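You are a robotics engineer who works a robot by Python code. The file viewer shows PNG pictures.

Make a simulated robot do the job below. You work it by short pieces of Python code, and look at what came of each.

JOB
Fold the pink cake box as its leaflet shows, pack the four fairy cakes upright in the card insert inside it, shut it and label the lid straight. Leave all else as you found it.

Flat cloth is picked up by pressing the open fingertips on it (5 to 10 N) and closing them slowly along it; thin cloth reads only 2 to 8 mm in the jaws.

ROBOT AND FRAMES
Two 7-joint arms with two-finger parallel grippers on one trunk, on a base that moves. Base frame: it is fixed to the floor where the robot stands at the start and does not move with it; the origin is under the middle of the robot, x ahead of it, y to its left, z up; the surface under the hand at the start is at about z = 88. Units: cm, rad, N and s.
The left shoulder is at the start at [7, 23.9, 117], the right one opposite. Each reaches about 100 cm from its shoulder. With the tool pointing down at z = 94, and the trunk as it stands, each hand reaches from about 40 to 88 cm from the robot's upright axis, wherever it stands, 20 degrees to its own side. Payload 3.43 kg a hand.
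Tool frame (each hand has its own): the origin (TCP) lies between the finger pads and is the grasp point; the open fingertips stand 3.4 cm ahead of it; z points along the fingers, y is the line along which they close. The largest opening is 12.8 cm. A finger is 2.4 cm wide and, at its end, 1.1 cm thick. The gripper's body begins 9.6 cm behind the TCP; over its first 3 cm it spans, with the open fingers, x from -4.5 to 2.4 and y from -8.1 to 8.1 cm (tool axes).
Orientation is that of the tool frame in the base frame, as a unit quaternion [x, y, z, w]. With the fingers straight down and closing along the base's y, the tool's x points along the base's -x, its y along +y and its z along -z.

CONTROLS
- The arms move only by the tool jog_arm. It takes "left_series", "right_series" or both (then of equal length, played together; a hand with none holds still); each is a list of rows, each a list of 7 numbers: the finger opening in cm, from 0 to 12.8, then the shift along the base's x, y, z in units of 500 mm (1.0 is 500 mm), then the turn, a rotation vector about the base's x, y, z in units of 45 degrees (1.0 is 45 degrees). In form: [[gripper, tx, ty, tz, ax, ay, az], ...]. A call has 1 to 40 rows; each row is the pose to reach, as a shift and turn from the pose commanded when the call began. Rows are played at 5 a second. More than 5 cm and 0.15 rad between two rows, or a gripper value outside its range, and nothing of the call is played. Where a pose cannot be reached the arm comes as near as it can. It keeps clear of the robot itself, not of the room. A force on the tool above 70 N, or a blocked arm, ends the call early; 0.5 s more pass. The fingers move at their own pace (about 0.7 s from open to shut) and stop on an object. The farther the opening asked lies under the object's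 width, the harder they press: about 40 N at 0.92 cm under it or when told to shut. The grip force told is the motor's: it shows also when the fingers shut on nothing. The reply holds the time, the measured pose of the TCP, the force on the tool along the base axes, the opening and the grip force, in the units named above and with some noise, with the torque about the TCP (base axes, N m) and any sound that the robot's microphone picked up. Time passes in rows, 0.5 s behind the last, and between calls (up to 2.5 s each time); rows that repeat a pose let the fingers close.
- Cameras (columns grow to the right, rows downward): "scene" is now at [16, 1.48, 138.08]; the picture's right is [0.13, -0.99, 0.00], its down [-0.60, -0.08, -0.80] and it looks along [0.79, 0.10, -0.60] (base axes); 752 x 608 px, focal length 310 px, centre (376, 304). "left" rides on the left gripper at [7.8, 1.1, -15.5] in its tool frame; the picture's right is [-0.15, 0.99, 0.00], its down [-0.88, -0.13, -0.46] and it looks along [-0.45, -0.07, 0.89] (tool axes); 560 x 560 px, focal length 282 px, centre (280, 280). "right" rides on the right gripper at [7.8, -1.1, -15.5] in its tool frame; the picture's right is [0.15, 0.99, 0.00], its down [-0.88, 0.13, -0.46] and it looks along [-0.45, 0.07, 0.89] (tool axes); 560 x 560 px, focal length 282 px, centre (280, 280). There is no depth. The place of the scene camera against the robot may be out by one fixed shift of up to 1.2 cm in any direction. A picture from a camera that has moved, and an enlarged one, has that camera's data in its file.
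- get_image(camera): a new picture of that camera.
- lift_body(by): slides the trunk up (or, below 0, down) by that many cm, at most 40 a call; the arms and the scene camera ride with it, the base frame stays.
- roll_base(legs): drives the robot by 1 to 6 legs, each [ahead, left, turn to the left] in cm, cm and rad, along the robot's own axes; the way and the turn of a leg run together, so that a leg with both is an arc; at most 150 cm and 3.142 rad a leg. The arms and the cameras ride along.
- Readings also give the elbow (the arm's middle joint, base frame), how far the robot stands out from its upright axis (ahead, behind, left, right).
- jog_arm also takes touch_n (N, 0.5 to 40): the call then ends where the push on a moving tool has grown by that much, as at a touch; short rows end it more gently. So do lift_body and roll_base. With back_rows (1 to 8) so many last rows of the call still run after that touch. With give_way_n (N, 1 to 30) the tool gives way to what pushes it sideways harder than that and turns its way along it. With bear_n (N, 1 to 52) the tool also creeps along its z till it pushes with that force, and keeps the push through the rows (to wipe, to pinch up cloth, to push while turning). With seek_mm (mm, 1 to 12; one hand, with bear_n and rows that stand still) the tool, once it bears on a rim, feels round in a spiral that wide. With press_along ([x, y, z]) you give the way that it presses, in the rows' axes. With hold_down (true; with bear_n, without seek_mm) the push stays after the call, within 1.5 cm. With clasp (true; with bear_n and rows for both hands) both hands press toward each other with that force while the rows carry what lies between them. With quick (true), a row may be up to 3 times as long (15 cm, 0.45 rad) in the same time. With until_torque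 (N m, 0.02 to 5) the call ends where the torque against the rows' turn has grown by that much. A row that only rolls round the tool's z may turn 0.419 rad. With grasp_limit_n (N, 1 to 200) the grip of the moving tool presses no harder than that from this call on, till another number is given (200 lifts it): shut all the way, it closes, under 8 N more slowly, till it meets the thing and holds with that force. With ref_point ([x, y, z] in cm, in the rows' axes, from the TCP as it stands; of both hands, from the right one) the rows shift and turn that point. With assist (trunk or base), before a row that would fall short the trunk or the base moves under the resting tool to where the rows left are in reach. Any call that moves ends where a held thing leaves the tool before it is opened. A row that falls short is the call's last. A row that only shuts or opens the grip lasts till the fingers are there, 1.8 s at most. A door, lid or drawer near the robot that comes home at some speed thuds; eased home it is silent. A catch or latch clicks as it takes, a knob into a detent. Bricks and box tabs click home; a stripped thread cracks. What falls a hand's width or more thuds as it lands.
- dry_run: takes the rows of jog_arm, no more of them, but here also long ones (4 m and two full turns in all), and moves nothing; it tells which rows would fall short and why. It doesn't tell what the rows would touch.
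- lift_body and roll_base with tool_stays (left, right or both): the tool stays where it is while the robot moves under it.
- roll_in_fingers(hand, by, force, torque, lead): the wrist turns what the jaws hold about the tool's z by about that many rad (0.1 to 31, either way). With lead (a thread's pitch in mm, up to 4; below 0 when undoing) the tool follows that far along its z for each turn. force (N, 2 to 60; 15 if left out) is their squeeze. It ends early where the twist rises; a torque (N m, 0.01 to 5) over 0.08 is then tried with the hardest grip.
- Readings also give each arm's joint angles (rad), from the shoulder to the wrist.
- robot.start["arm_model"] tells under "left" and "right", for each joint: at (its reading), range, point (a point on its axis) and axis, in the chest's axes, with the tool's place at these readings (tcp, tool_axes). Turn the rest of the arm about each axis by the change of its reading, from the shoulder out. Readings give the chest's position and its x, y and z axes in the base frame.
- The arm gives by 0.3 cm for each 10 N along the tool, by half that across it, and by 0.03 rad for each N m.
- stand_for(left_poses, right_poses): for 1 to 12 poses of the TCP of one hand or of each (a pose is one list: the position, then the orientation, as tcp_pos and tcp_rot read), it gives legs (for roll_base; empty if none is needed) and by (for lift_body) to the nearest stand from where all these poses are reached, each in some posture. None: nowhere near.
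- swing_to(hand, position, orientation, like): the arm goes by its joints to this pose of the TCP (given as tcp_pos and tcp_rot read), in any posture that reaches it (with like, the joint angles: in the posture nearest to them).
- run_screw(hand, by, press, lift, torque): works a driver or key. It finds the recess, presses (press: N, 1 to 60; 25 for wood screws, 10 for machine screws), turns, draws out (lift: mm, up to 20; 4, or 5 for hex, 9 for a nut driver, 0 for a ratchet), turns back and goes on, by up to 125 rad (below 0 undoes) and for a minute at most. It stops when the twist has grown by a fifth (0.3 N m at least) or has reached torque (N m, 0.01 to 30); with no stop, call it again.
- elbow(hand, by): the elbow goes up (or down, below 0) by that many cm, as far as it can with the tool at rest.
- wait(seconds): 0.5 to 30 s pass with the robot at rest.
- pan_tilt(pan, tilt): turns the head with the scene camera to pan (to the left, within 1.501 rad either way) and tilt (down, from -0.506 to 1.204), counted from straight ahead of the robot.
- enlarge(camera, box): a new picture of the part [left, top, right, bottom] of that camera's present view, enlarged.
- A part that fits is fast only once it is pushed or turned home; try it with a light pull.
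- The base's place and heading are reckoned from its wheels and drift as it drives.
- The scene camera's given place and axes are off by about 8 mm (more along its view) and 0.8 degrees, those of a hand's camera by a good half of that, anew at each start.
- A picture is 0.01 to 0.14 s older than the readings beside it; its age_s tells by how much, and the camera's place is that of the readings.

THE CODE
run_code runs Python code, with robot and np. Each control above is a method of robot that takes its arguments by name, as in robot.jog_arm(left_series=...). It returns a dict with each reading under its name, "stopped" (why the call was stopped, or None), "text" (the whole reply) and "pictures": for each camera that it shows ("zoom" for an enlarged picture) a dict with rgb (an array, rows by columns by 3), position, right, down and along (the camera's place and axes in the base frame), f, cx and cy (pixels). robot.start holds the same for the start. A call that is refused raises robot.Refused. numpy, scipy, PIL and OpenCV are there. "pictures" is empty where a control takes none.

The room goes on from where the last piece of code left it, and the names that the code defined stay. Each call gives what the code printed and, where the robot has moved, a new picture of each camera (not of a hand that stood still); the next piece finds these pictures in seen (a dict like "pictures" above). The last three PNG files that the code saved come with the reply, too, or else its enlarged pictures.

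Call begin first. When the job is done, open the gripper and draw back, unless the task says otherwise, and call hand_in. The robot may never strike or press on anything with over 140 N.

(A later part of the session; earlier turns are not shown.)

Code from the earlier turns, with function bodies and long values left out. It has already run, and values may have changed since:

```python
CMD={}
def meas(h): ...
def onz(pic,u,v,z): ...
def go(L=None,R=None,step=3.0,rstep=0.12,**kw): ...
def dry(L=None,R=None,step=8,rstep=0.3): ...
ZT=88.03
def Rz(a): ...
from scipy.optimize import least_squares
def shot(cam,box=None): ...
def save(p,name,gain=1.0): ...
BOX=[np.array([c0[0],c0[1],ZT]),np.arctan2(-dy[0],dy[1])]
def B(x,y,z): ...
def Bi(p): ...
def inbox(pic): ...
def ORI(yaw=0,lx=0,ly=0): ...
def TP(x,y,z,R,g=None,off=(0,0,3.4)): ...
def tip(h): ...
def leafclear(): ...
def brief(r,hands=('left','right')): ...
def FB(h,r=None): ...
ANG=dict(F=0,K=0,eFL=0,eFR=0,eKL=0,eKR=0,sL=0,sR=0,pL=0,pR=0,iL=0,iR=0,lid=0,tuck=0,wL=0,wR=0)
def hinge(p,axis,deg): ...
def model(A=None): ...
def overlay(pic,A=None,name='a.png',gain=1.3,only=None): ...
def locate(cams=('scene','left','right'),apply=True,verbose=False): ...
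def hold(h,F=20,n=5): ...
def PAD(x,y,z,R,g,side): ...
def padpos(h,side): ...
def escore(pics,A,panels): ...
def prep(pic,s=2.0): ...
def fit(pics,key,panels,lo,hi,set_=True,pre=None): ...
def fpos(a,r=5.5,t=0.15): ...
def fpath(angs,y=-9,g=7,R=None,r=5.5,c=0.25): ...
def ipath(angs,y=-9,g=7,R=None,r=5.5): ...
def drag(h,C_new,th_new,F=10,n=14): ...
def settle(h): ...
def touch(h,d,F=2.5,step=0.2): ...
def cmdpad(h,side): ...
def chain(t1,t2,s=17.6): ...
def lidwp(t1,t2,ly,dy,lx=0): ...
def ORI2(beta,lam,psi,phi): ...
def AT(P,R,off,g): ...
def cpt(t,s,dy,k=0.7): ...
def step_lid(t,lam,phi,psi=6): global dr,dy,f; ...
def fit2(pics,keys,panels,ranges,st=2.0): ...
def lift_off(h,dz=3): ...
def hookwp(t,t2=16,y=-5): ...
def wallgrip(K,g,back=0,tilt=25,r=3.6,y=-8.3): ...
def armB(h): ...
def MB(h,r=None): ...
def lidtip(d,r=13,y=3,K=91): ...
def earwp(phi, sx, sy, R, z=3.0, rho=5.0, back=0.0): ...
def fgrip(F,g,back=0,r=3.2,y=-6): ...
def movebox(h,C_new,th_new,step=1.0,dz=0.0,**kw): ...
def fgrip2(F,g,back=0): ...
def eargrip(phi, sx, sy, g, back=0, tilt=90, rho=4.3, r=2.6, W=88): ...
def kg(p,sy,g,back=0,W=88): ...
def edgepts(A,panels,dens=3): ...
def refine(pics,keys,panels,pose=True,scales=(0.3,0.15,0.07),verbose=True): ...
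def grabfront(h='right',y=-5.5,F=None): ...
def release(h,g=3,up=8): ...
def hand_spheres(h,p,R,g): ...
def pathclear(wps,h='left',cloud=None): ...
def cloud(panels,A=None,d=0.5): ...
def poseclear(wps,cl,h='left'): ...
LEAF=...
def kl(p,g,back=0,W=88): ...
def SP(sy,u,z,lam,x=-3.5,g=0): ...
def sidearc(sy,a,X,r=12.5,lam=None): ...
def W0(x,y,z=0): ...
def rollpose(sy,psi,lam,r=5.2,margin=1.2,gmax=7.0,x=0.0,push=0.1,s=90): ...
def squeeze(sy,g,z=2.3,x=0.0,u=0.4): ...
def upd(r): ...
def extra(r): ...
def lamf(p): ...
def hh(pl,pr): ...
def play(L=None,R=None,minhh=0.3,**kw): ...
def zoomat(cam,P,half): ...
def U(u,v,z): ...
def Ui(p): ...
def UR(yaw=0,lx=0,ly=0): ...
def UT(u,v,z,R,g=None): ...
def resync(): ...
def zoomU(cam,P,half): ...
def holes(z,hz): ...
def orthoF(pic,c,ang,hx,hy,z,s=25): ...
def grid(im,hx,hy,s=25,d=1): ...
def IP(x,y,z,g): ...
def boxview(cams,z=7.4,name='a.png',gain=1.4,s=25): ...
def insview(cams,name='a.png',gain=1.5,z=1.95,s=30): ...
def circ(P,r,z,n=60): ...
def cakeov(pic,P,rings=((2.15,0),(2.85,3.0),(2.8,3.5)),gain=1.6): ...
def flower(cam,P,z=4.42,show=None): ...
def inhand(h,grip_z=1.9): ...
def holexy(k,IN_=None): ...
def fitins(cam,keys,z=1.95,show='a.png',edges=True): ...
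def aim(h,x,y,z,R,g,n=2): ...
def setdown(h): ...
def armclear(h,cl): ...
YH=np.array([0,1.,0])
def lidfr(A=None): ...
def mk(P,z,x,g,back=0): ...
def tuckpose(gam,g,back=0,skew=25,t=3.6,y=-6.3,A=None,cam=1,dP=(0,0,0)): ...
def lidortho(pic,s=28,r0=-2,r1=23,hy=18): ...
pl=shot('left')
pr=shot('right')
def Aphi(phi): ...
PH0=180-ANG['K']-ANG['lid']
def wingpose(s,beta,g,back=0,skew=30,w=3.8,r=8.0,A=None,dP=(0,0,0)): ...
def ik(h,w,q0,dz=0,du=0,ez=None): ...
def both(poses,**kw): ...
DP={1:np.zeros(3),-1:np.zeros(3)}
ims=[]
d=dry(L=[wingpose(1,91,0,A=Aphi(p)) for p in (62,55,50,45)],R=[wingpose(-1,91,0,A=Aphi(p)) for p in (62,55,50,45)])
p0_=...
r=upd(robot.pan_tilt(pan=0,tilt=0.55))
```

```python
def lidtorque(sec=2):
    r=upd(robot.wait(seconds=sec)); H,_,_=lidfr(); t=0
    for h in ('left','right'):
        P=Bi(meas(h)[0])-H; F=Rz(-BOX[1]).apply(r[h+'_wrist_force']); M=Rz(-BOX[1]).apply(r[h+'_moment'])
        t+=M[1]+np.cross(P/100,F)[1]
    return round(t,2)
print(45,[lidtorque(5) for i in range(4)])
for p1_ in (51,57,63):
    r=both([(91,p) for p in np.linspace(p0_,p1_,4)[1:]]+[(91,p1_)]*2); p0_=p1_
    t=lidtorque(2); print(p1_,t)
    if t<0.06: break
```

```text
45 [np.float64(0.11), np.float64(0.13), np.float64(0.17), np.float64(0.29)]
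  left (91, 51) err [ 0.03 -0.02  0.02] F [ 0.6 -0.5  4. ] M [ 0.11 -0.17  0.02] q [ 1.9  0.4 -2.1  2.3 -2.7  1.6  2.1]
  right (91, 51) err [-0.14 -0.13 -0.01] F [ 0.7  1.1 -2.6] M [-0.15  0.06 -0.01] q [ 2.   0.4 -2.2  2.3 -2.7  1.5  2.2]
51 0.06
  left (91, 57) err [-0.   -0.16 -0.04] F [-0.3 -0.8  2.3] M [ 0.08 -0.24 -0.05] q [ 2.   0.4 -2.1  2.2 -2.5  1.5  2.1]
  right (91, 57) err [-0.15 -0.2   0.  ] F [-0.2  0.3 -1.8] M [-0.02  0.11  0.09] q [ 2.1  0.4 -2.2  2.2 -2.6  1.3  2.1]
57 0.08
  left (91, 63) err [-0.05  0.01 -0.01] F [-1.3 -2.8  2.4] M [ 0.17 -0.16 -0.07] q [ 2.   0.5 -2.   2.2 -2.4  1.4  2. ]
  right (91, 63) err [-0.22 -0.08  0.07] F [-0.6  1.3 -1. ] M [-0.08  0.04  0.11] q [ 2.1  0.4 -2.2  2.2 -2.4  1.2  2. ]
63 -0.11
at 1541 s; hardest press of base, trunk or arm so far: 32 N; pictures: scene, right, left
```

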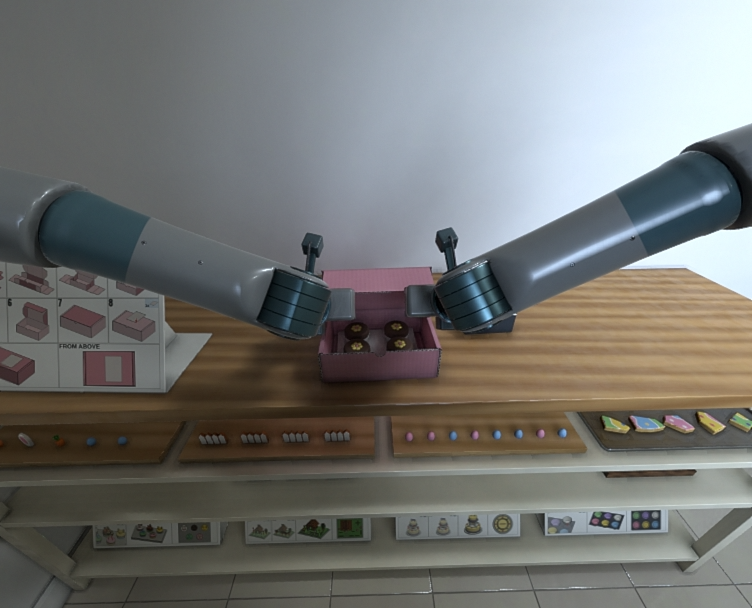

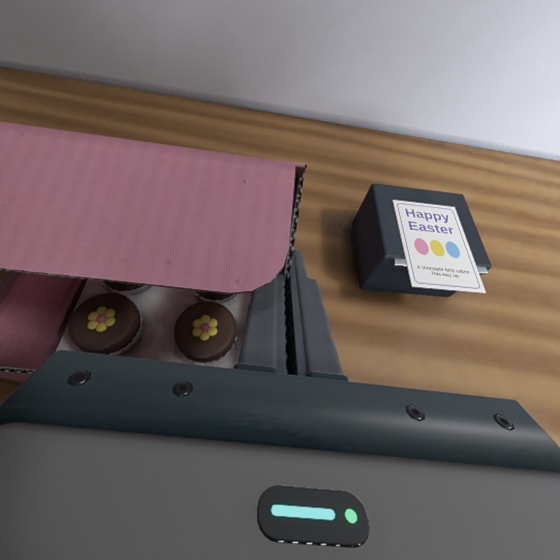

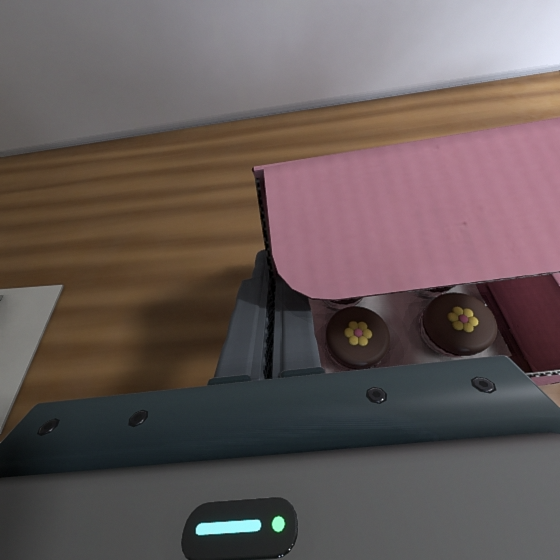

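```python
r=both([(91,p) for p in (60,57,54,52,52,52)]); p0_=52
upd(robot.wait(seconds=3))
A_=Aphi(52)
r=go(L=[wingpose(1,91,g,A=A_) for g in (.6,1.0,1.5,1.8,1.8,1.8)],R=[wingpose(-1,91,g,A=A_) for g in (.6,1.0,1.5,1.8,1.8,1.8)])
save(zoomat('scene',(3,0,8),70),'b.png',1.4)
dry(L=[wingpose(1,91,1.8,7,A=A_)],R=[wingpose(-1,91,1.8,7,A=A_)])
```

```text
left (91, 52) err [0.07 0.03 0.02] F [ 1.9 -1.5  4.1] M [ 0.17 -0.15  0.01] q [ 1.9  0.4 -2.1  2.3 -2.7  1.5  2.1]
  right (91, 52) err [-0.11  0.07  0.07] F [ 0.9  0.3 -0.3] M [-0.05 -0.12  0.03] q [ 2.   0.4 -2.2  2.3 -2.7  1.4  2.2]
left tip [-0.07 10.43 11.18] z [ 0.92  0.01 -0.38] y [ 0.01 -1.    0.01] F [0.1 0.2 0. ] open 1.83 grip 0.1 q [ 1.9  0.4 -2.1  2.3 -2.7  1.5  2.1] leaf [30.4, 30.0, 30.9]
right tip [ -0.24 -10.37  11.23] z [ 0.92 -0.   -0.38] y [-0. -1. -0.] F [ 0.8 -0.1 -0.6] open 1.86 grip 0.0 q [ 2.   0.4 -2.2  2.3 -2.7  1.4  2.2] 
every row is in reach
at 1548 s; hardest press of base, trunk or arm so far: 32 N; pictures: scene, right, left, b.png
```

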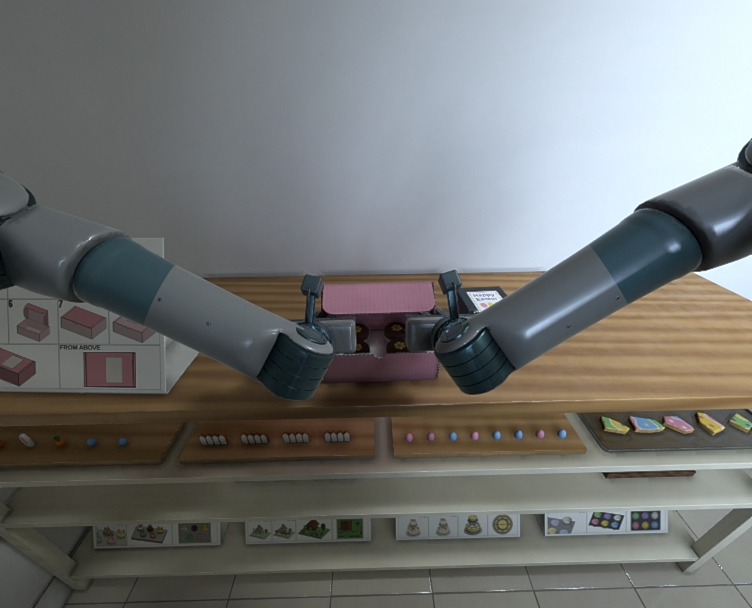

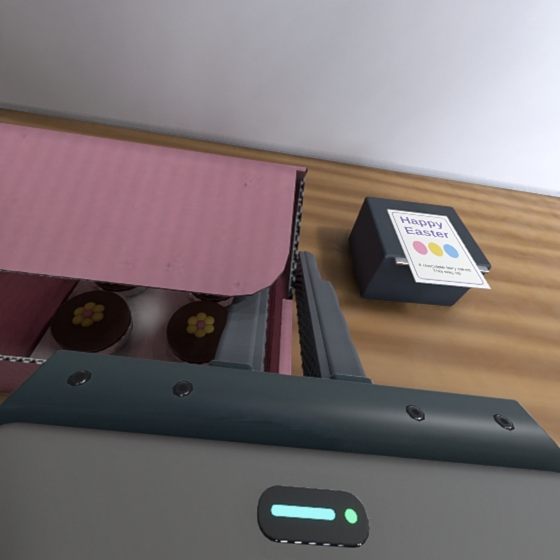

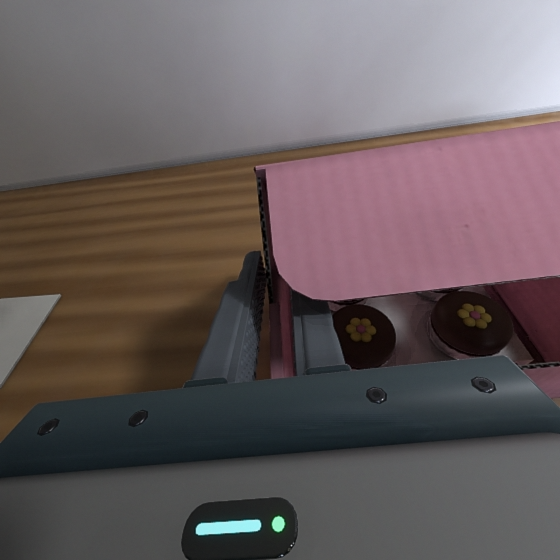

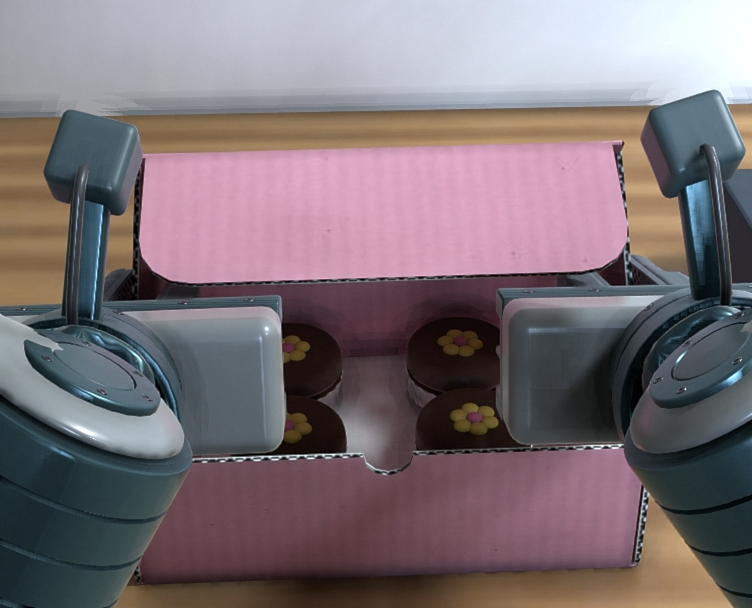

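```python
r=go(L=[wingpose(1,91,1.8,7,A=A_)],R=[wingpose(-1,91,1.8,7,A=A_)],step=1.2,touch_n=4,quiet=True); print(r['stopped'])
r=go(L=[wingpose(1,91,1.8,7,A=A_,dP=(0,7,0))],R=[wingpose(-1,91,1.8,7,A=A_,dP=(0,-7,0))],step=1.5,touch_n=4,quiet=True); print(r['stopped'])
WL=[TP(-5,20,17,ORI(180,-30,0),3)]; WR=[TP(-5,-20,17,ORI(-180,-30,0),3)]
print((WL[0][1]*CMD['left'][1].inv()).magnitude(),pathclear(WL)); dry(L=WL,R=WR)
r=go(L=WL,R=WR)
r=upd(robot.lift_body(by=18,tool_stays='both')); print(extra(r),r['chest position']); r=upd(robot.pan_tilt(pan=0,tilt=0.8)); resync(); brief(r)
```

```text
None
None
0.663446247157419 18.0
every row is in reach
left tip [-4.97 20.02 16.81] z [ 0.49 -0.   -0.87] y [ 0. -1.  0.] F [-0.6 -0.3 -0.4] open 3.03 grip 0.0 q [ 2.3  0.7 -2.   2.  -1.6  1.2  1.3] leaf [43.8, 34.1, 22.4]
right tip [ -5.18 -20.13  17.17] z [ 0.49  0.01 -0.87] y [ 0.01 -1.   -0.01] F [ 0.2 -0.6  0.2] open 3.03 grip 0.0 q [ 2.3  0.7 -2.1  2.  -1.6  1.1  1.3] 
[] [-13.34, -28.4, 130.73]
left tip [-4.95 20.02 16.82] z [ 0.49 -0.   -0.87] y [ 0. -1.  0.] F [-0.4  0.3 -0.3] open 3.03 grip 0.1 q [ 2.   0.7 -2.2  2.1 -2.1  1.1  1.6] leaf [43.9, 34.1, 22.4]
right tip [ -5.28 -20.12  17.09] z [ 0.49  0.01 -0.87] y [ 0.01 -1.   -0.01] F [-0.6 -0.3  0.4] open 3.03 grip 0.1 q [ 2.   0.7 -2.2  2.1 -2.   1.   1.6]
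at 1562 s; hardest press of base, trunk or arm so far: 32 N; pictures: scene, right, left
```

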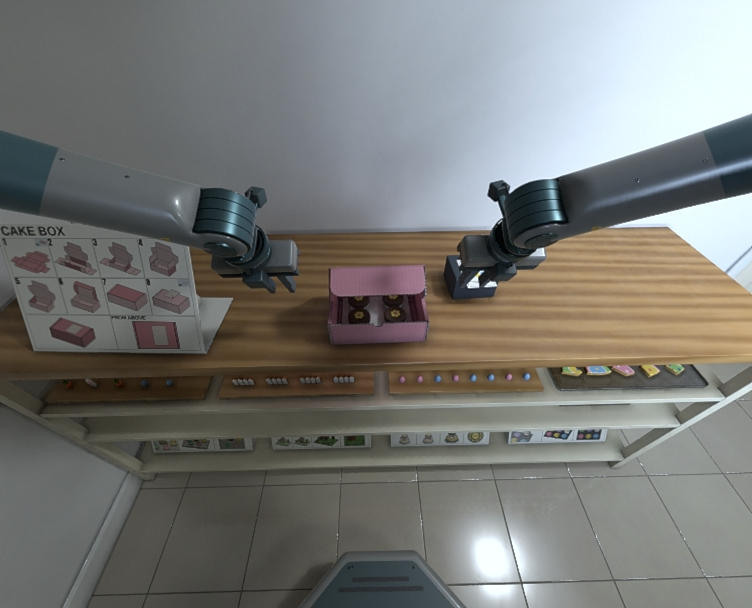

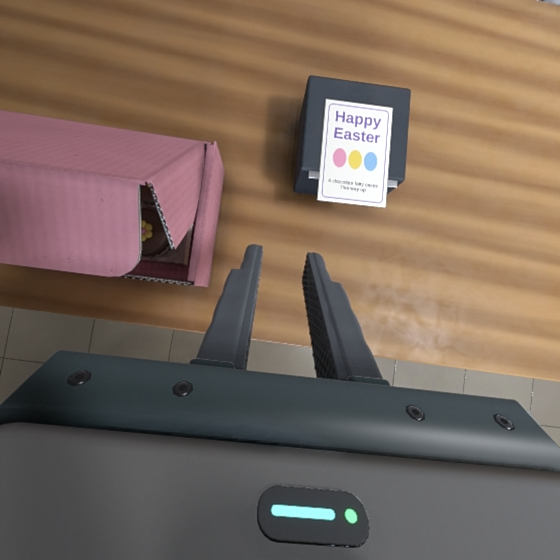

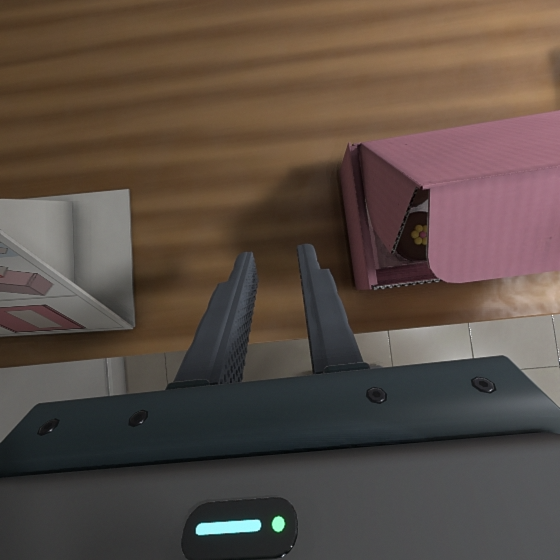

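```python
r=upd(robot.roll_base(legs=[[11,0,0.0]],tool_stays='both')); print(extra(r),Ui([*r['robot x, y, heading'][:2],ZT])); resync(); r=upd(robot.pan_tilt(pan=0,tilt=0.9))
r=go(L=[TP(0,21,14,ORI(90,0,35),8)],R=[TP(0,-21,14,ORI(-90,0,-35),8)]); upd(robot.wait(seconds=.5))
ANG.update(Aphi(52)); ANG.update(wL=88,wR=88,tuck=71)
pl=shot('left'); pr=shot('right'); ps=shot('scene')
refine([pl,pr],['lid','tuck'],['lid','wL','wR','F','sL','sR','tuck'],pose=True)
overlay(pl,name='a.png',only=['lid','tuck','w','F','sL','sR']); overlay(pr,name='b.png',only=['lid','tuck','w','F','sL','sR'])
```

```text
[] [-0.1546638  -4.61530921  0.        ]
left tip [ 0.1  21.14 14.07] z [-0.   -0.57 -0.82] y [-1.  0.  0.] F [-0.8  0.3  1.1] open 8.06 grip 0.1 q [ 1.7  1.  -2.   1.8 -1.   0.9 -1. ] leaf [35.8, 12.0, 10.7]
right tip [  0.06 -21.    13.9 ] z [ 0.    0.58 -0.82] y [ 1. -0. -0.] F [ 0.5 -0.1  0.4] open 8.04 grip 0.1 q [ 1.7  1.  -2.   1.8 -1.   0.9 -1.1] 
Traceback (most recent call last):
  File "code166", line 2, in <module>
    r=go(L=[TP(0,21,14,ORI(90,0,35),8)],R=[TP(0,-21,14,ORI(-90,0,-35),8)]); upd(robot.wait(seconds=.5))
  File "code6", line 65, in go
    return play(plan('left',L,step,rstep) if L else None, plan('right',R,step,rstep) if R else None,**kw)
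  File "code88", line 15, in play
    return _play(L,R,**kw)
  File "code16", line 45, in play
    if c<minclear and c<c0-0.2: brief(r,list(seq)); raise Guard('left arm %.1f cm from leaflet, elbow %s'%(c,r['left_elbow']))
                                                    ^^^^^^^^^^^^^^^^^^^^^^^^^^^^^^^^^^^^^^^^^^^^^^^^^^^^^^^^^^^^^^^^^^^^^^^^^^
Guard: left arm 10.7 cm from leaflet, elbow [24.47, 33.3, 133.78]
at 1575 s; hardest press of base, trunk or arm so far: 32 N; pictures: scene, right, left
```

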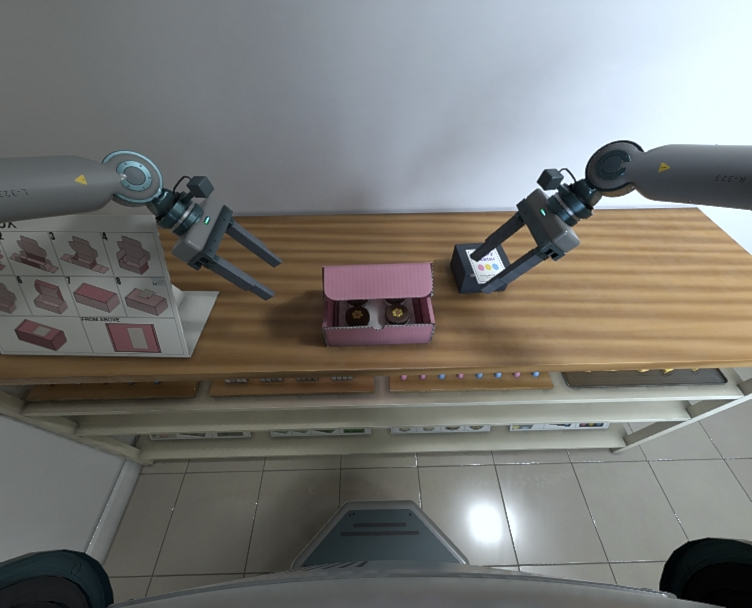

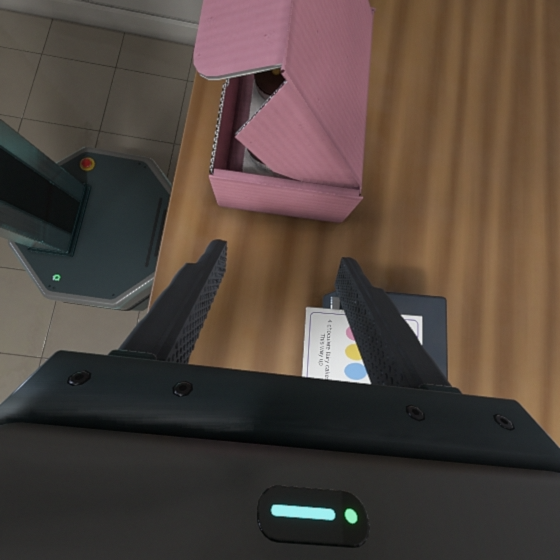

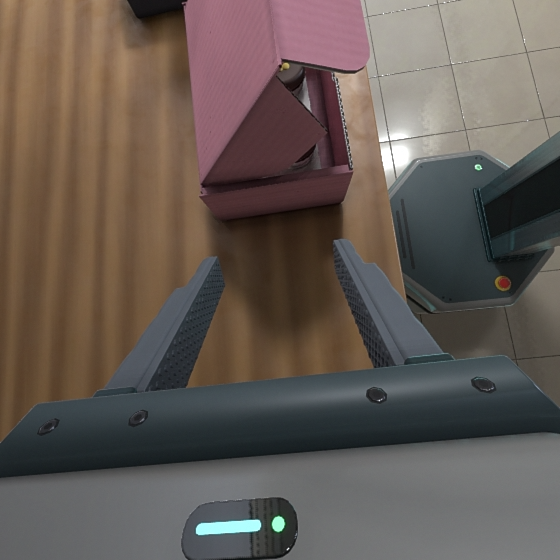

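```python
ANG.update(Aphi(52)); ANG.update(wL=88,wR=88,tuck=71)
pl=shot('left'); pr=shot('right'); ps=shot('scene')
refine([pl,pr],['lid','tuck','K'],['lid','wL','wR','F','sL','sR','tuck'],pose=True)
zl=shot('left',(160,0,400,240)); zr=shot('right',(170,0,410,240))
overlay(zl,name='a.png',only=['lid','tuck','w','F','sL','sR']); overlay(zr,name='b.png',only=['lid','tuck','w','F','sL','sR'])
print(180-ANG['K']-ANG['lid'])
```

```text
refine [-0.45 -0.36 -0.29] {'lid': 37.2, 'tuck': 72.1, 'K': 90.4}
52.39999999999999
at 1575 s; hardest press of base, trunk or arm so far: 32 N; pictures: a.png, b.png
```

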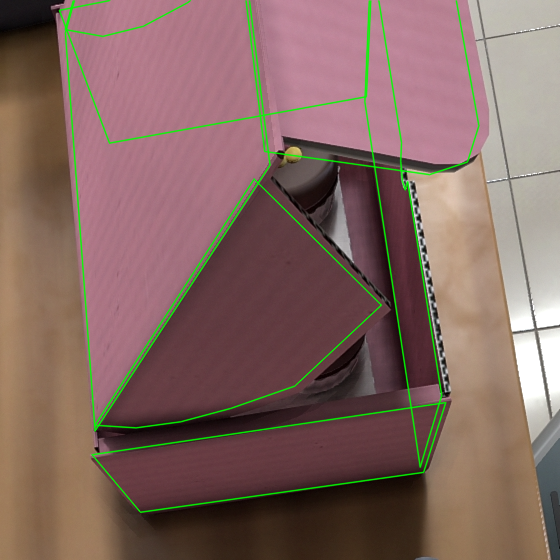

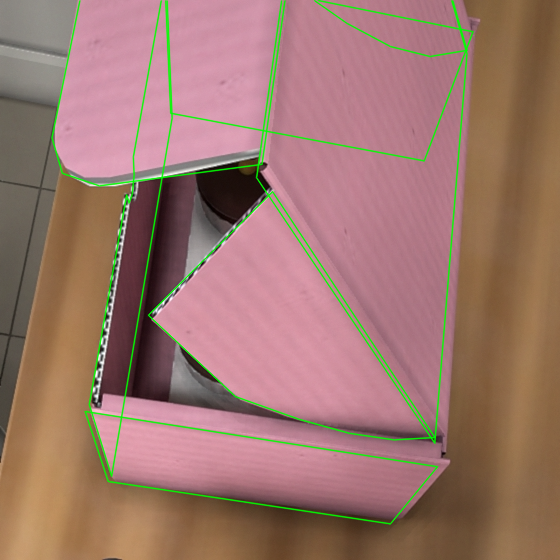

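```python
obs=[(zl,(451,399),(-7.7,11.8,7.5)),(zl,(92,454),(7.7,11.8,7.5)),(zl,(427,472),(-7.7,11.8,0.1)),(zl,(141,512),(7.7,11.8,0.1)),
     (zr,(92,409),(-7.7,-11.8,7.5)),(zr,(449,461),(7.7,-11.8,7.5)),(zr,(110,481),(-7.7,-11.8,0.1)),(zr,(394,524),(7.7,-11.8,0.1))]
def fitbox(obs,apply=True):
    A_=np.array([o[2] for o in obs]); Q=np.array([Bi(onz(p,*uv,ZT+P[2])) for p,uv,P in obs])
    s=least_squares(lambda x:((Rz(x[2]).apply(A_)+[x[0],x[1],0])-Q)[:,:2].ravel(),[0,0,0]); print('fit',s.x[:2].round(2),np.degrees(s.x[2]).round(2),s.fun.reshape(-1,2).round(2).tolist())
    if apply: BOX[0]=B(s.x[0],s.x[1],0); BOX[1]+=s.x[2]
fitbox(obs)
ANG['K']=90; ANG.update(Aphi(52))
refine([zl,zr],['lid','tuck'],['lid','wL','wR','tuck'],pose=False)
overlay(zl,name='a.png',only=['lid','tuck','w','F','sL','sR']); overlay(zr,name='b.png',only=['lid','tuck','w','F','sL','sR'])
print(180-ANG['K']-ANG['lid'],Ui(BOX[0]),BOX[1])
```

```text
fit [0.07 0.05] 0.7 [[0.12, 0.17], [-0.02, 0.27], [0.11, 0.14], [-0.05, 0.34], [-0.09, -0.29], [-0.22, -0.29], [0.14, -0.27], [0.02, -0.07]]
refine [0. 0. 0.] {'lid': 38.7, 'tuck': 70.3}
51.3 [57.76593118 -5.06118885  0.        ] 0.11465071373534472
at 1575 s; hardest press of base, trunk or arm so far: 32 N; pictures: a.png, b.png
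```

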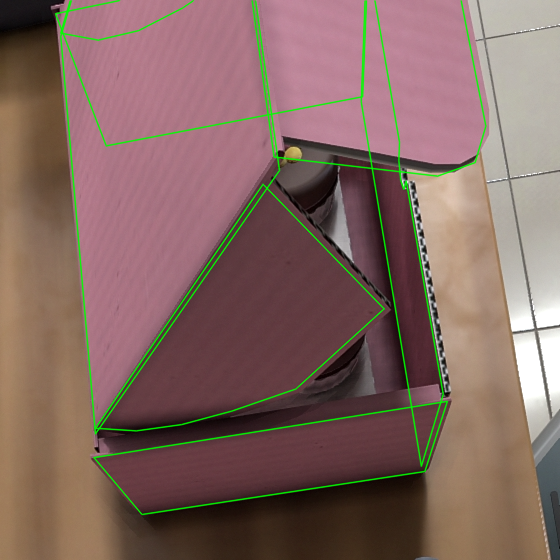

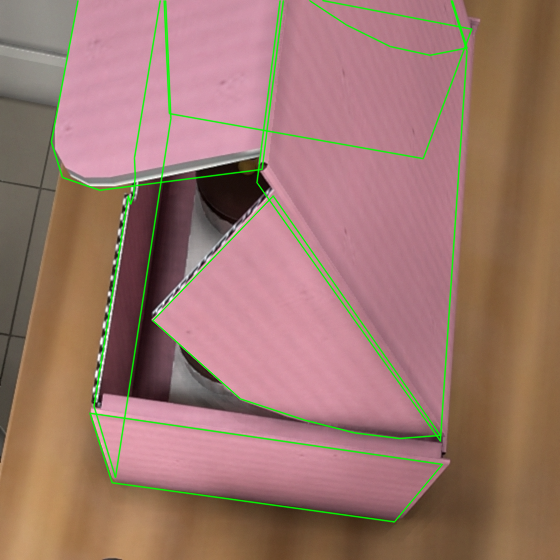

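```python
def straddle(phi,rA,gap=0,g=7.3,al=30,y=-1.0,gA=7.3):
    H,e,n=lidfr(Aphi(phi)); a=np.radians(al); wA=gA*np.sin(a)-0.125-gap
    f=-np.sin(a)*e+np.cos(a)*n; c=-np.cos(a)*e-np.sin(a)*n
    PB=H+rA*e+wA*n+gA*c+y*YH            # finger B's pad edge; finger A opens away from it
    return mk(PB-g/2*c,f,YH,g)
def backstop(gap,y=-2.0,z=3.4,lean=45,g=4): return TP(7.8+1.2+gap,y,z,ORI(0,0,lean),g)
print([round(float(hh(backstop(0),straddle(p,r_))),1) for p,r_ in ((30,16.5),(30,14),(19,14))],poseclear([backstop(0),backstop(3)],LEAF))
WR=[TP(-2,-14,24,ORI(-90,10,-10),7.3),straddle(51.5,17.2,6),straddle(51.5,17.2,1.5)]
dry(R=WR+[straddle(51.5,17,0),straddle(30,17,0),straddle(30,14,0),straddle(15,14,0)])
r=go(L=[TP(2,19,16,ORI(45,0,15),4),TP(8,19,14,ORI(0,0,15),4)],R=WR,minclear=10); upd(robot.wait(seconds=.5))
print((Rz(-BOX[1]).apply(meas('right')[0]-CMD['right'][0])).round(2))
```

```text
[6.5, 4.7, 5.4] [18.5, 19.1]
every row is in reach
left tip [ 7.98 18.99 14.03] z [-0.   -0.26 -0.97] y [-0.    0.97 -0.26] F [-0.2 -0.3 -0.3] open 4.03 grip 0.0 q [ 1.7  0.7 -1.9  1.6 -1.3  1.2 -2.3] leaf [29.6, 18.2, 18.1]
right tip [-1.23 -1.04 18.07] z [-0.37  0.   -0.93] y [ 0.93 -0.   -0.37] F [0.4 0.1 0.2] open 7.27 grip 0.0 q [ 1.8  0.2 -2.   1.4 -0.9  1.4 -0.6] 
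[ 0.04 -0.06 -0.03]
at 1587 s; hardest press of base, trunk or arm so far: 32 N; pictures: scene, right, left
```

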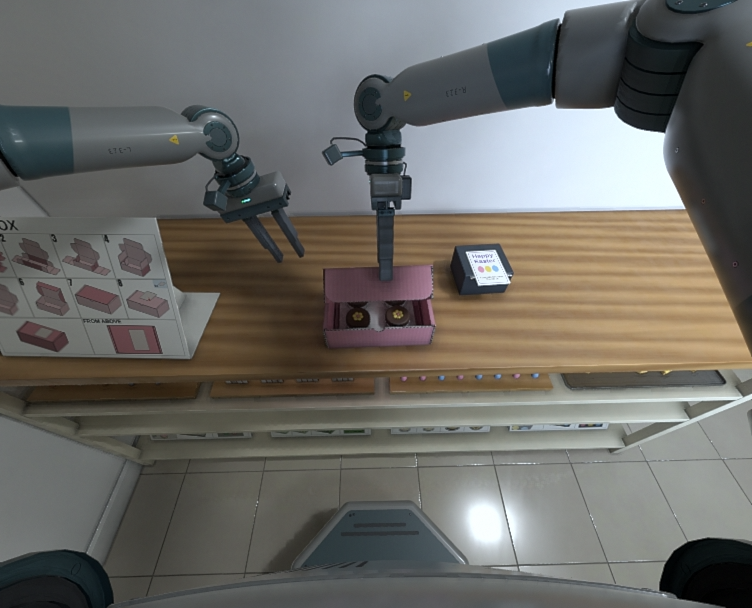

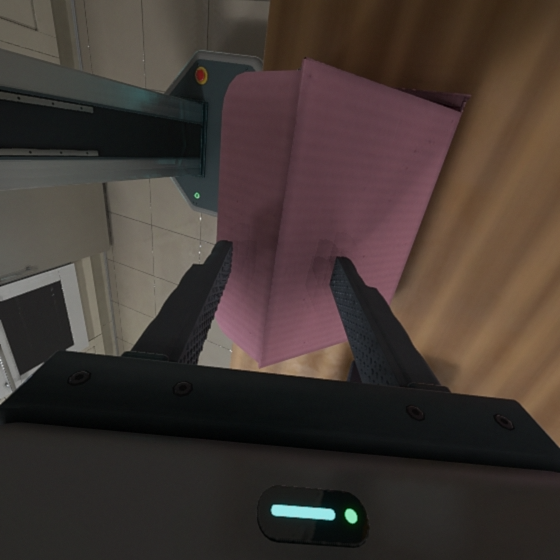

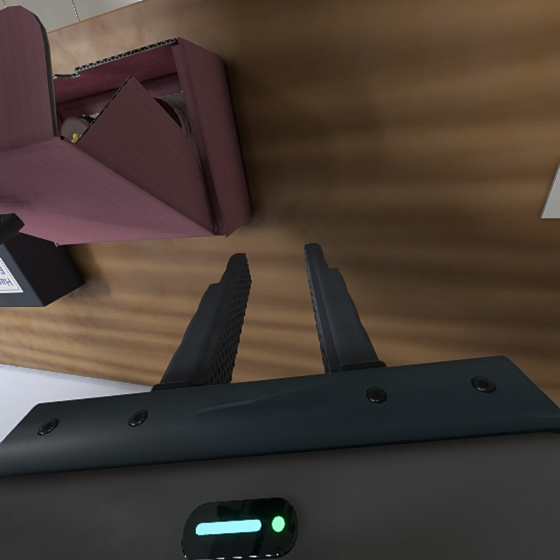

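```python
r=go(R=[straddle(51.5,17.0,0)]*2,step=.5,touch_n=8,quiet=True); print(FB('right'))
p0_=51.5
for p1_ in (45,38,31):
    r=go(R=[straddle(p,17.0) for p in np.linspace(p0_,p1_,6)[1:]]+[straddle(p1_,17.0)]*3,touch_n=10,quiet=True); p0_=p1_
    print(p1_,tip('right'),FB('right'))
    if r['stopped']: break
ANG.update(Aphi(p0_)); zl=shot('left',(0,0,280,280)); overlay(zl,name='a.png',only=['lid','tuck','w','F','sL','sR'],gain=1.8)
overlay(shot('right'),name='b.png',only=['lid','tuck','w','F','sL','sR'],gain=1.6)
```

```text
[ 0.3 -0.1  1.4]
45 [-3.23 -1.02 15.84] [ 1.  -0.   1.5]
38 [-4.23 -1.06 14.52] [ 0.9 -0.2  1.9]
31 [-5.1  -0.9  12.84] [2.  0.4 2. ]
at 1594 s; hardest press of base, trunk or arm so far: 32 N; pictures: scene, right, a.png, b.png
```

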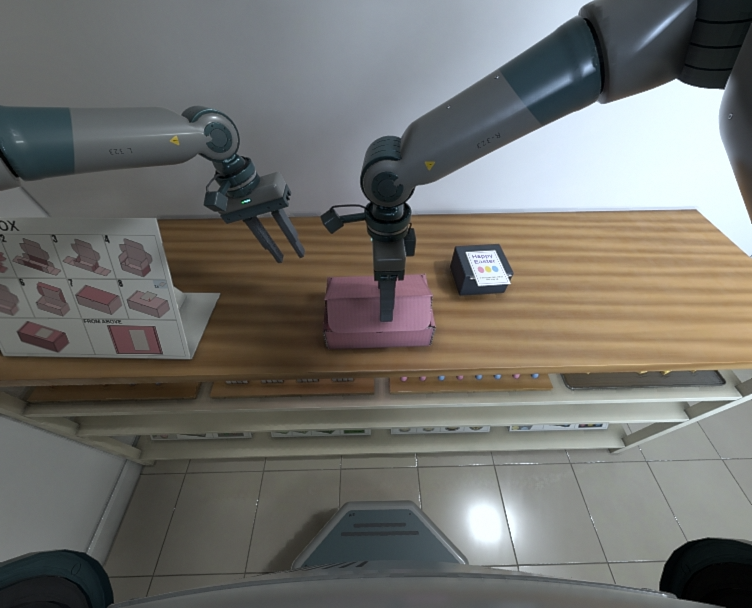

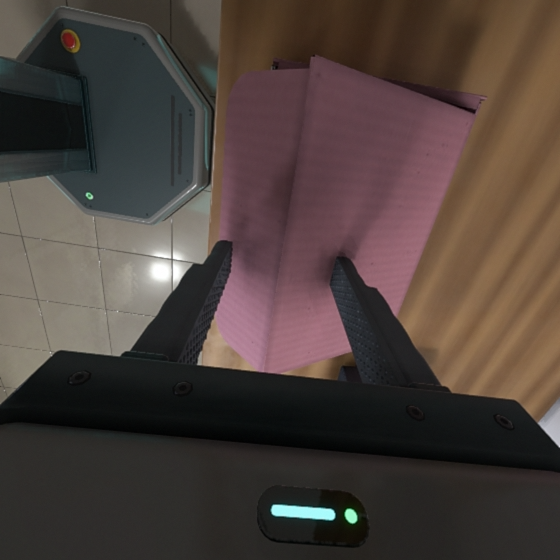

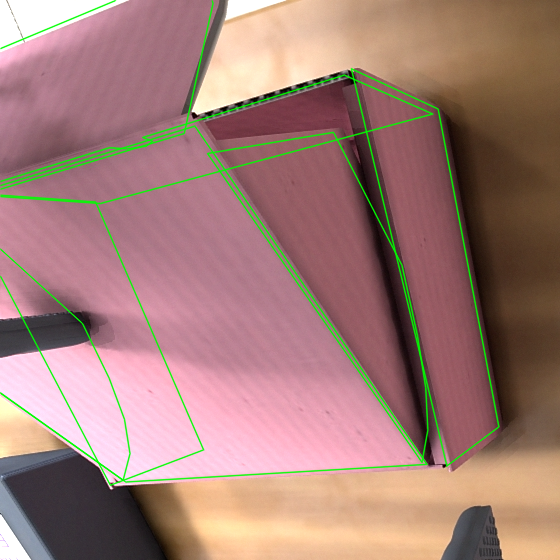

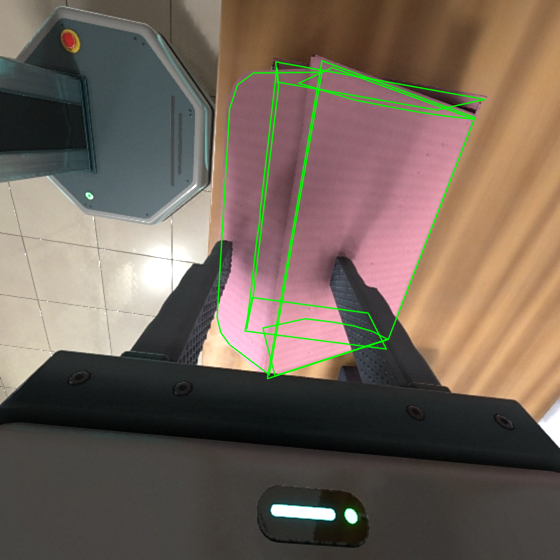

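```python
WL=[TP(12,15,12,ORI(0,0,30),4),TP(12,6,8,ORI(0,0,45),4),backstop(2.5)]
LID=cloud(['lid','tuck','wL','wR','K','sL','sR','F']); print(pathclear(WL,'left',LID),pathclear(WL)); dry(L=WL+[backstop(0)])
r=go(L=WL,minclear=10,step=2); upd(robot.wait(seconds=.5)); print(tip('left'))
r=go(L=[backstop(0.6)],step=.6,touch_n=2,quiet=True)
r=touch('left',[-1.0,0,0],F=1.5,step=.1); brief(r)
```

```text
1.8 10.0
every row is in reach
left tip [12.06  8.    8.86] z [-0.   -0.67 -0.74] y [ 0.    0.74 -0.67] F [ 0.8  0.4 -0.4] open 4.03 grip 0.1 q [ 1.4  0.6 -1.7  1.4 -1.   0.9 -2.6] leaf [21.9, 9.3, 16.2]
Traceback (most recent call last):
  File "code171", line 3, in <module>
    r=go(L=WL,minclear=10,step=2); upd(robot.wait(seconds=.5)); print(tip('left'))
  File "code6", line 65, in go
    return play(plan('left',L,step,rstep) if L else None, plan('right',R,step,rstep) if R else None,**kw)
  File "code88", line 15, in play
    return _play(L,R,**kw)
  File "code16", line 45, in play
    if c<minclear and c<c0-0.2: brief(r,list(seq)); raise Guard('left arm %.1f cm from leaflet, elbow %s'%(c,r['left_elbow']))
                                                    ^^^^^^^^^^^^^^^^^^^^^^^^^^^^^^^^^^^^^^^^^^^^^^^^^^^^^^^^^^^^^^^^^^^^^^^^^^
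Guard: left arm 9.3 cm from leaflet, elbow [35.57, 22.55, 124.51]
at 1599 s; hardest press of base, trunk or arm so far: 32 N; pictures: scene, left
```

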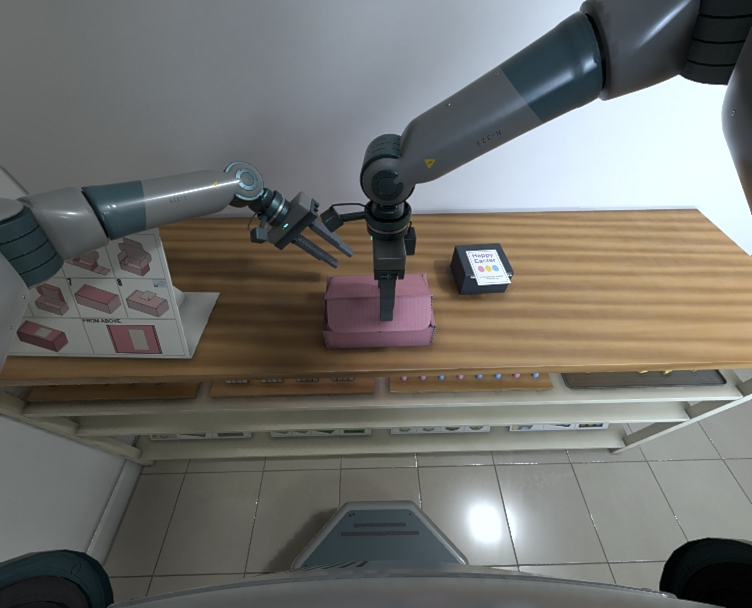

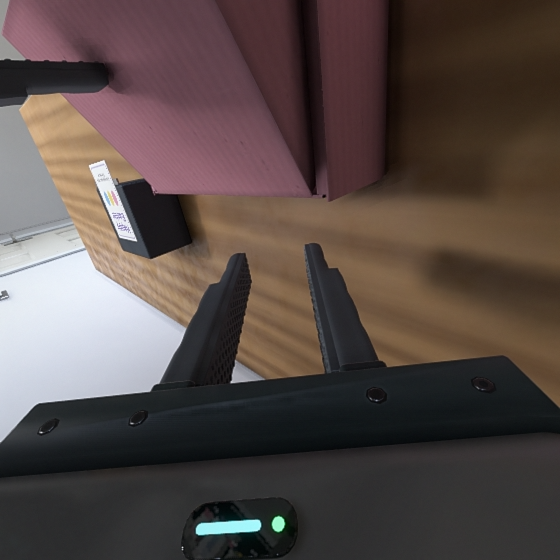

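```python
r=upd(robot.elbow(hand='left',by=8)); print(extra(r),Ui(r['left_elbow']),leafclear(),np.round(r['left_joint angles'],2))
def backstop(gap,y=-2.0,z=3.3,lean=42,g=4): return TP(7.8+1.2+gap,y,z,ORI(0,0,lean),g)
r=go(L=[TP(12,0,8,ORI(0,0,42),4),backstop(2.5)],minclear=10,step=2); upd(robot.wait(seconds=.5)); print(tip('left'))
r=go(L=[backstop(0.6)],step=.6,touch_n=2,quiet=True)
r=touch('left',[-1.0,0,0],F=1.5,step=.1); brief(r)
```

```text
[] [44.69138358 39.32047729 44.27      ] [25.0, 11.7, 16.4] [ 1.65  0.55 -2.13  1.38 -0.55  0.69 -2.92]
left tip [11.62 -2.05  3.3 ] z [ 0.   -0.67 -0.74] y [ 0.    0.74 -0.67] F [-0.5 -0.1 -0.1] open 4.03 grip 0.1 q [ 1.5  0.4 -2.   1.3 -0.8  0.6 -2.7] leaf [18.9, 14.2, 25.5]
[11.65 -2.01  3.29]
  | stopped in row 9 (left hand): touch
left tip [ 9.07 -1.89  3.35] z [ 0.   -0.67 -0.74] y [ 0.    0.74 -0.67] F [ 0.9 -0.6 -0.3] open 4.03 grip 0.0 q [ 1.5  0.4 -2.   1.4 -0.8  0.6 -2.6] leaf [19.7, 14.4, 25.0]
right tip [-5.15 -0.98 12.82] z [-0.02  0.   -1.  ] y [ 1.    0.   -0.02] F [ 0.8 -0.3  0.9] open 7.3 grip 0.0 q [ 2.   0.2 -2.2  1.9 -1.3  1.  -0.1]
at 1609 s; hardest press of base, trunk or arm so far: 32 N; pictures: scene, left
```

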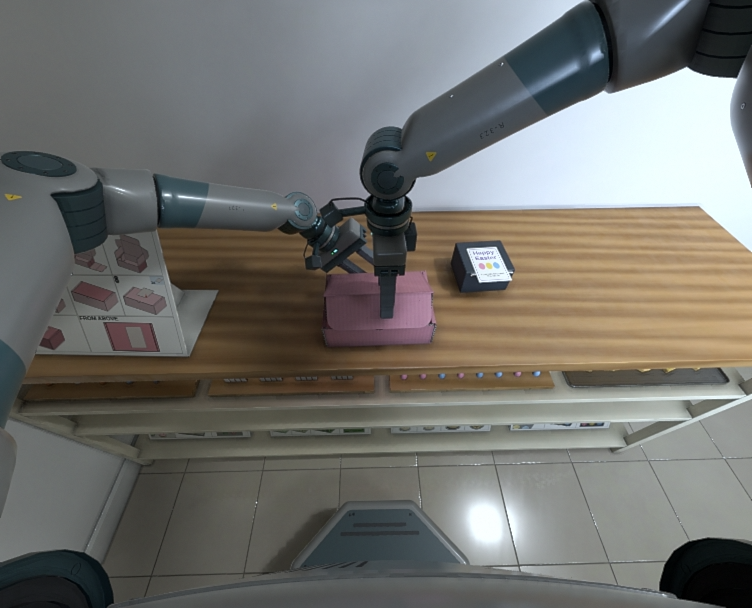

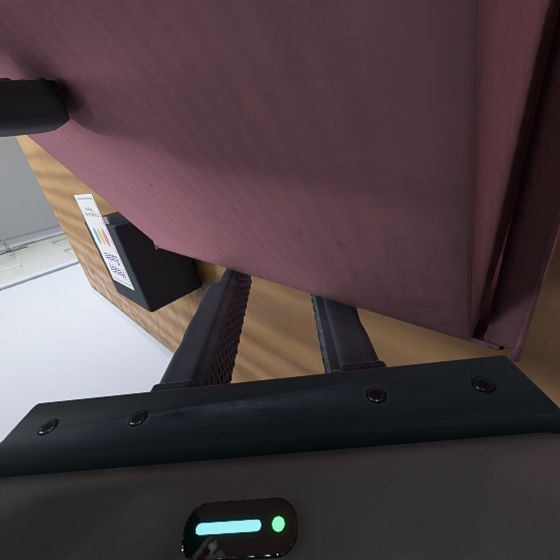

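```python
ims=[]
for rA in (16.0,15.2,14.6,14.1):
    r=go(R=[straddle(31,rA,0.08)]*4,step=.4,touch_n=14,quiet=True)
    print(rA,tip('right'),FB('right'),FB('left'))
    if r['stopped']: break
save(shot('right',(190,30,420,260)),'a.png',1.8); save(zoomat('scene',(-7,0,8),65),'b.png',1.5)
```

```text
16.0 [-4.19 -0.95 12.45] [-0.8 -0.6  0.7] [-0.5 -0.5 -0.3]
15.2 [-3.67 -1.   12.  ] [-2.7 -1.5  2.6] [0.4 0.6 0.1]
14.6 [-3.14 -0.85 11.82] [-2.9 -1.5  4.1] [ 1.3  0.9 -0.3]
14.1 [-2.7  -0.92 11.58] [-3.6 -2.1  3.2] [1.7 0.6 0.1]
at 1615 s; hardest press of base, trunk or arm so far: 32 N; pictures: scene, right, a.png, b.png
```

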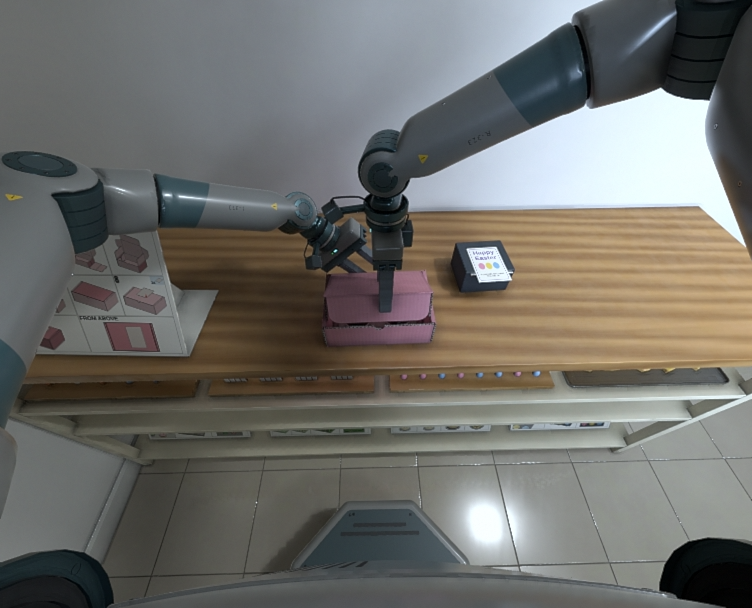

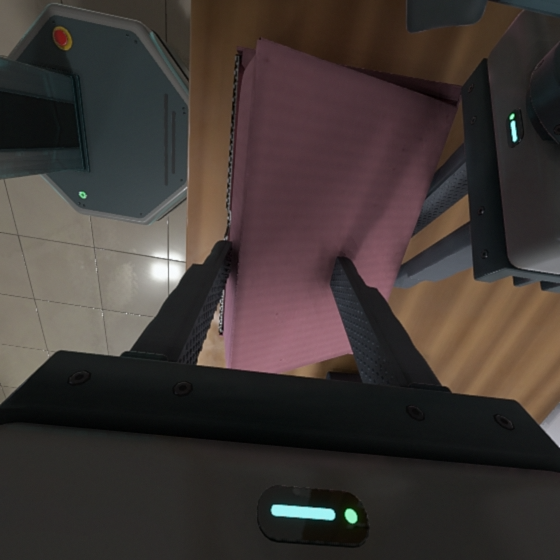

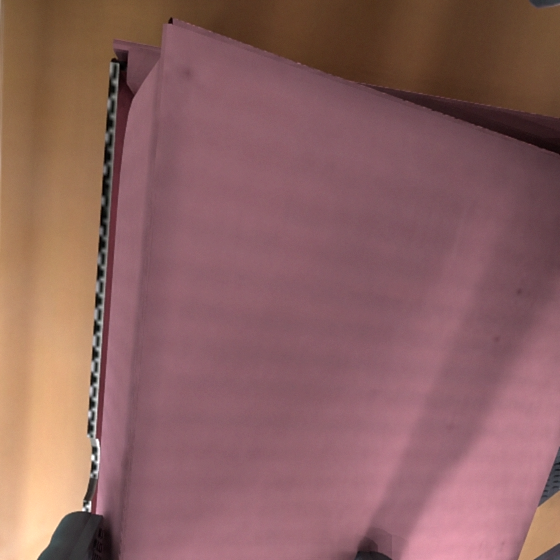

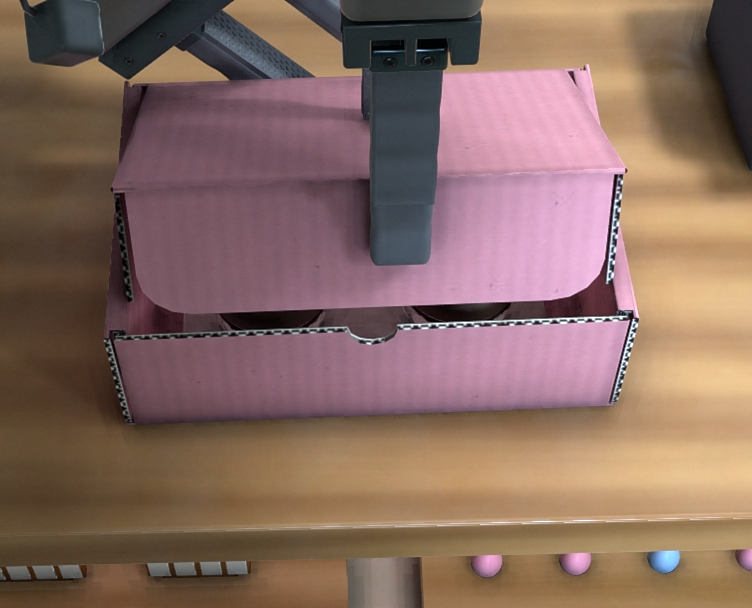

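```python
p0_=31
for p1_ in (25,19):
    r=go(R=[straddle(p,14.05,0.05) for p in np.linspace(p0_,p1_,6)[1:]]+[straddle(p1_,14.05,0.05)]*2,touch_n=7,quiet=True); p0_=p1_
    print(p1_,tip('right'),FB('right'),FB('left'))
    if r['stopped']: break
save(shot('right',(190,30,420,260)),'a.png',1.8); save(zoomat('scene',(-7,0,8),65),'b.png',1.5)
```

```text
25 [-2.94 -0.94 10.37] [-2.9 -1.3  1.5] [2.6 1.  0.7]
19 [-3.32 -0.88  9.42] [-3.4 -0.3  2.1] [ 1.9 -0.3 -0.2]
at 1618 s; hardest press of base, trunk or arm so far: 32 N; pictures: scene, right, a.png, b.png
```

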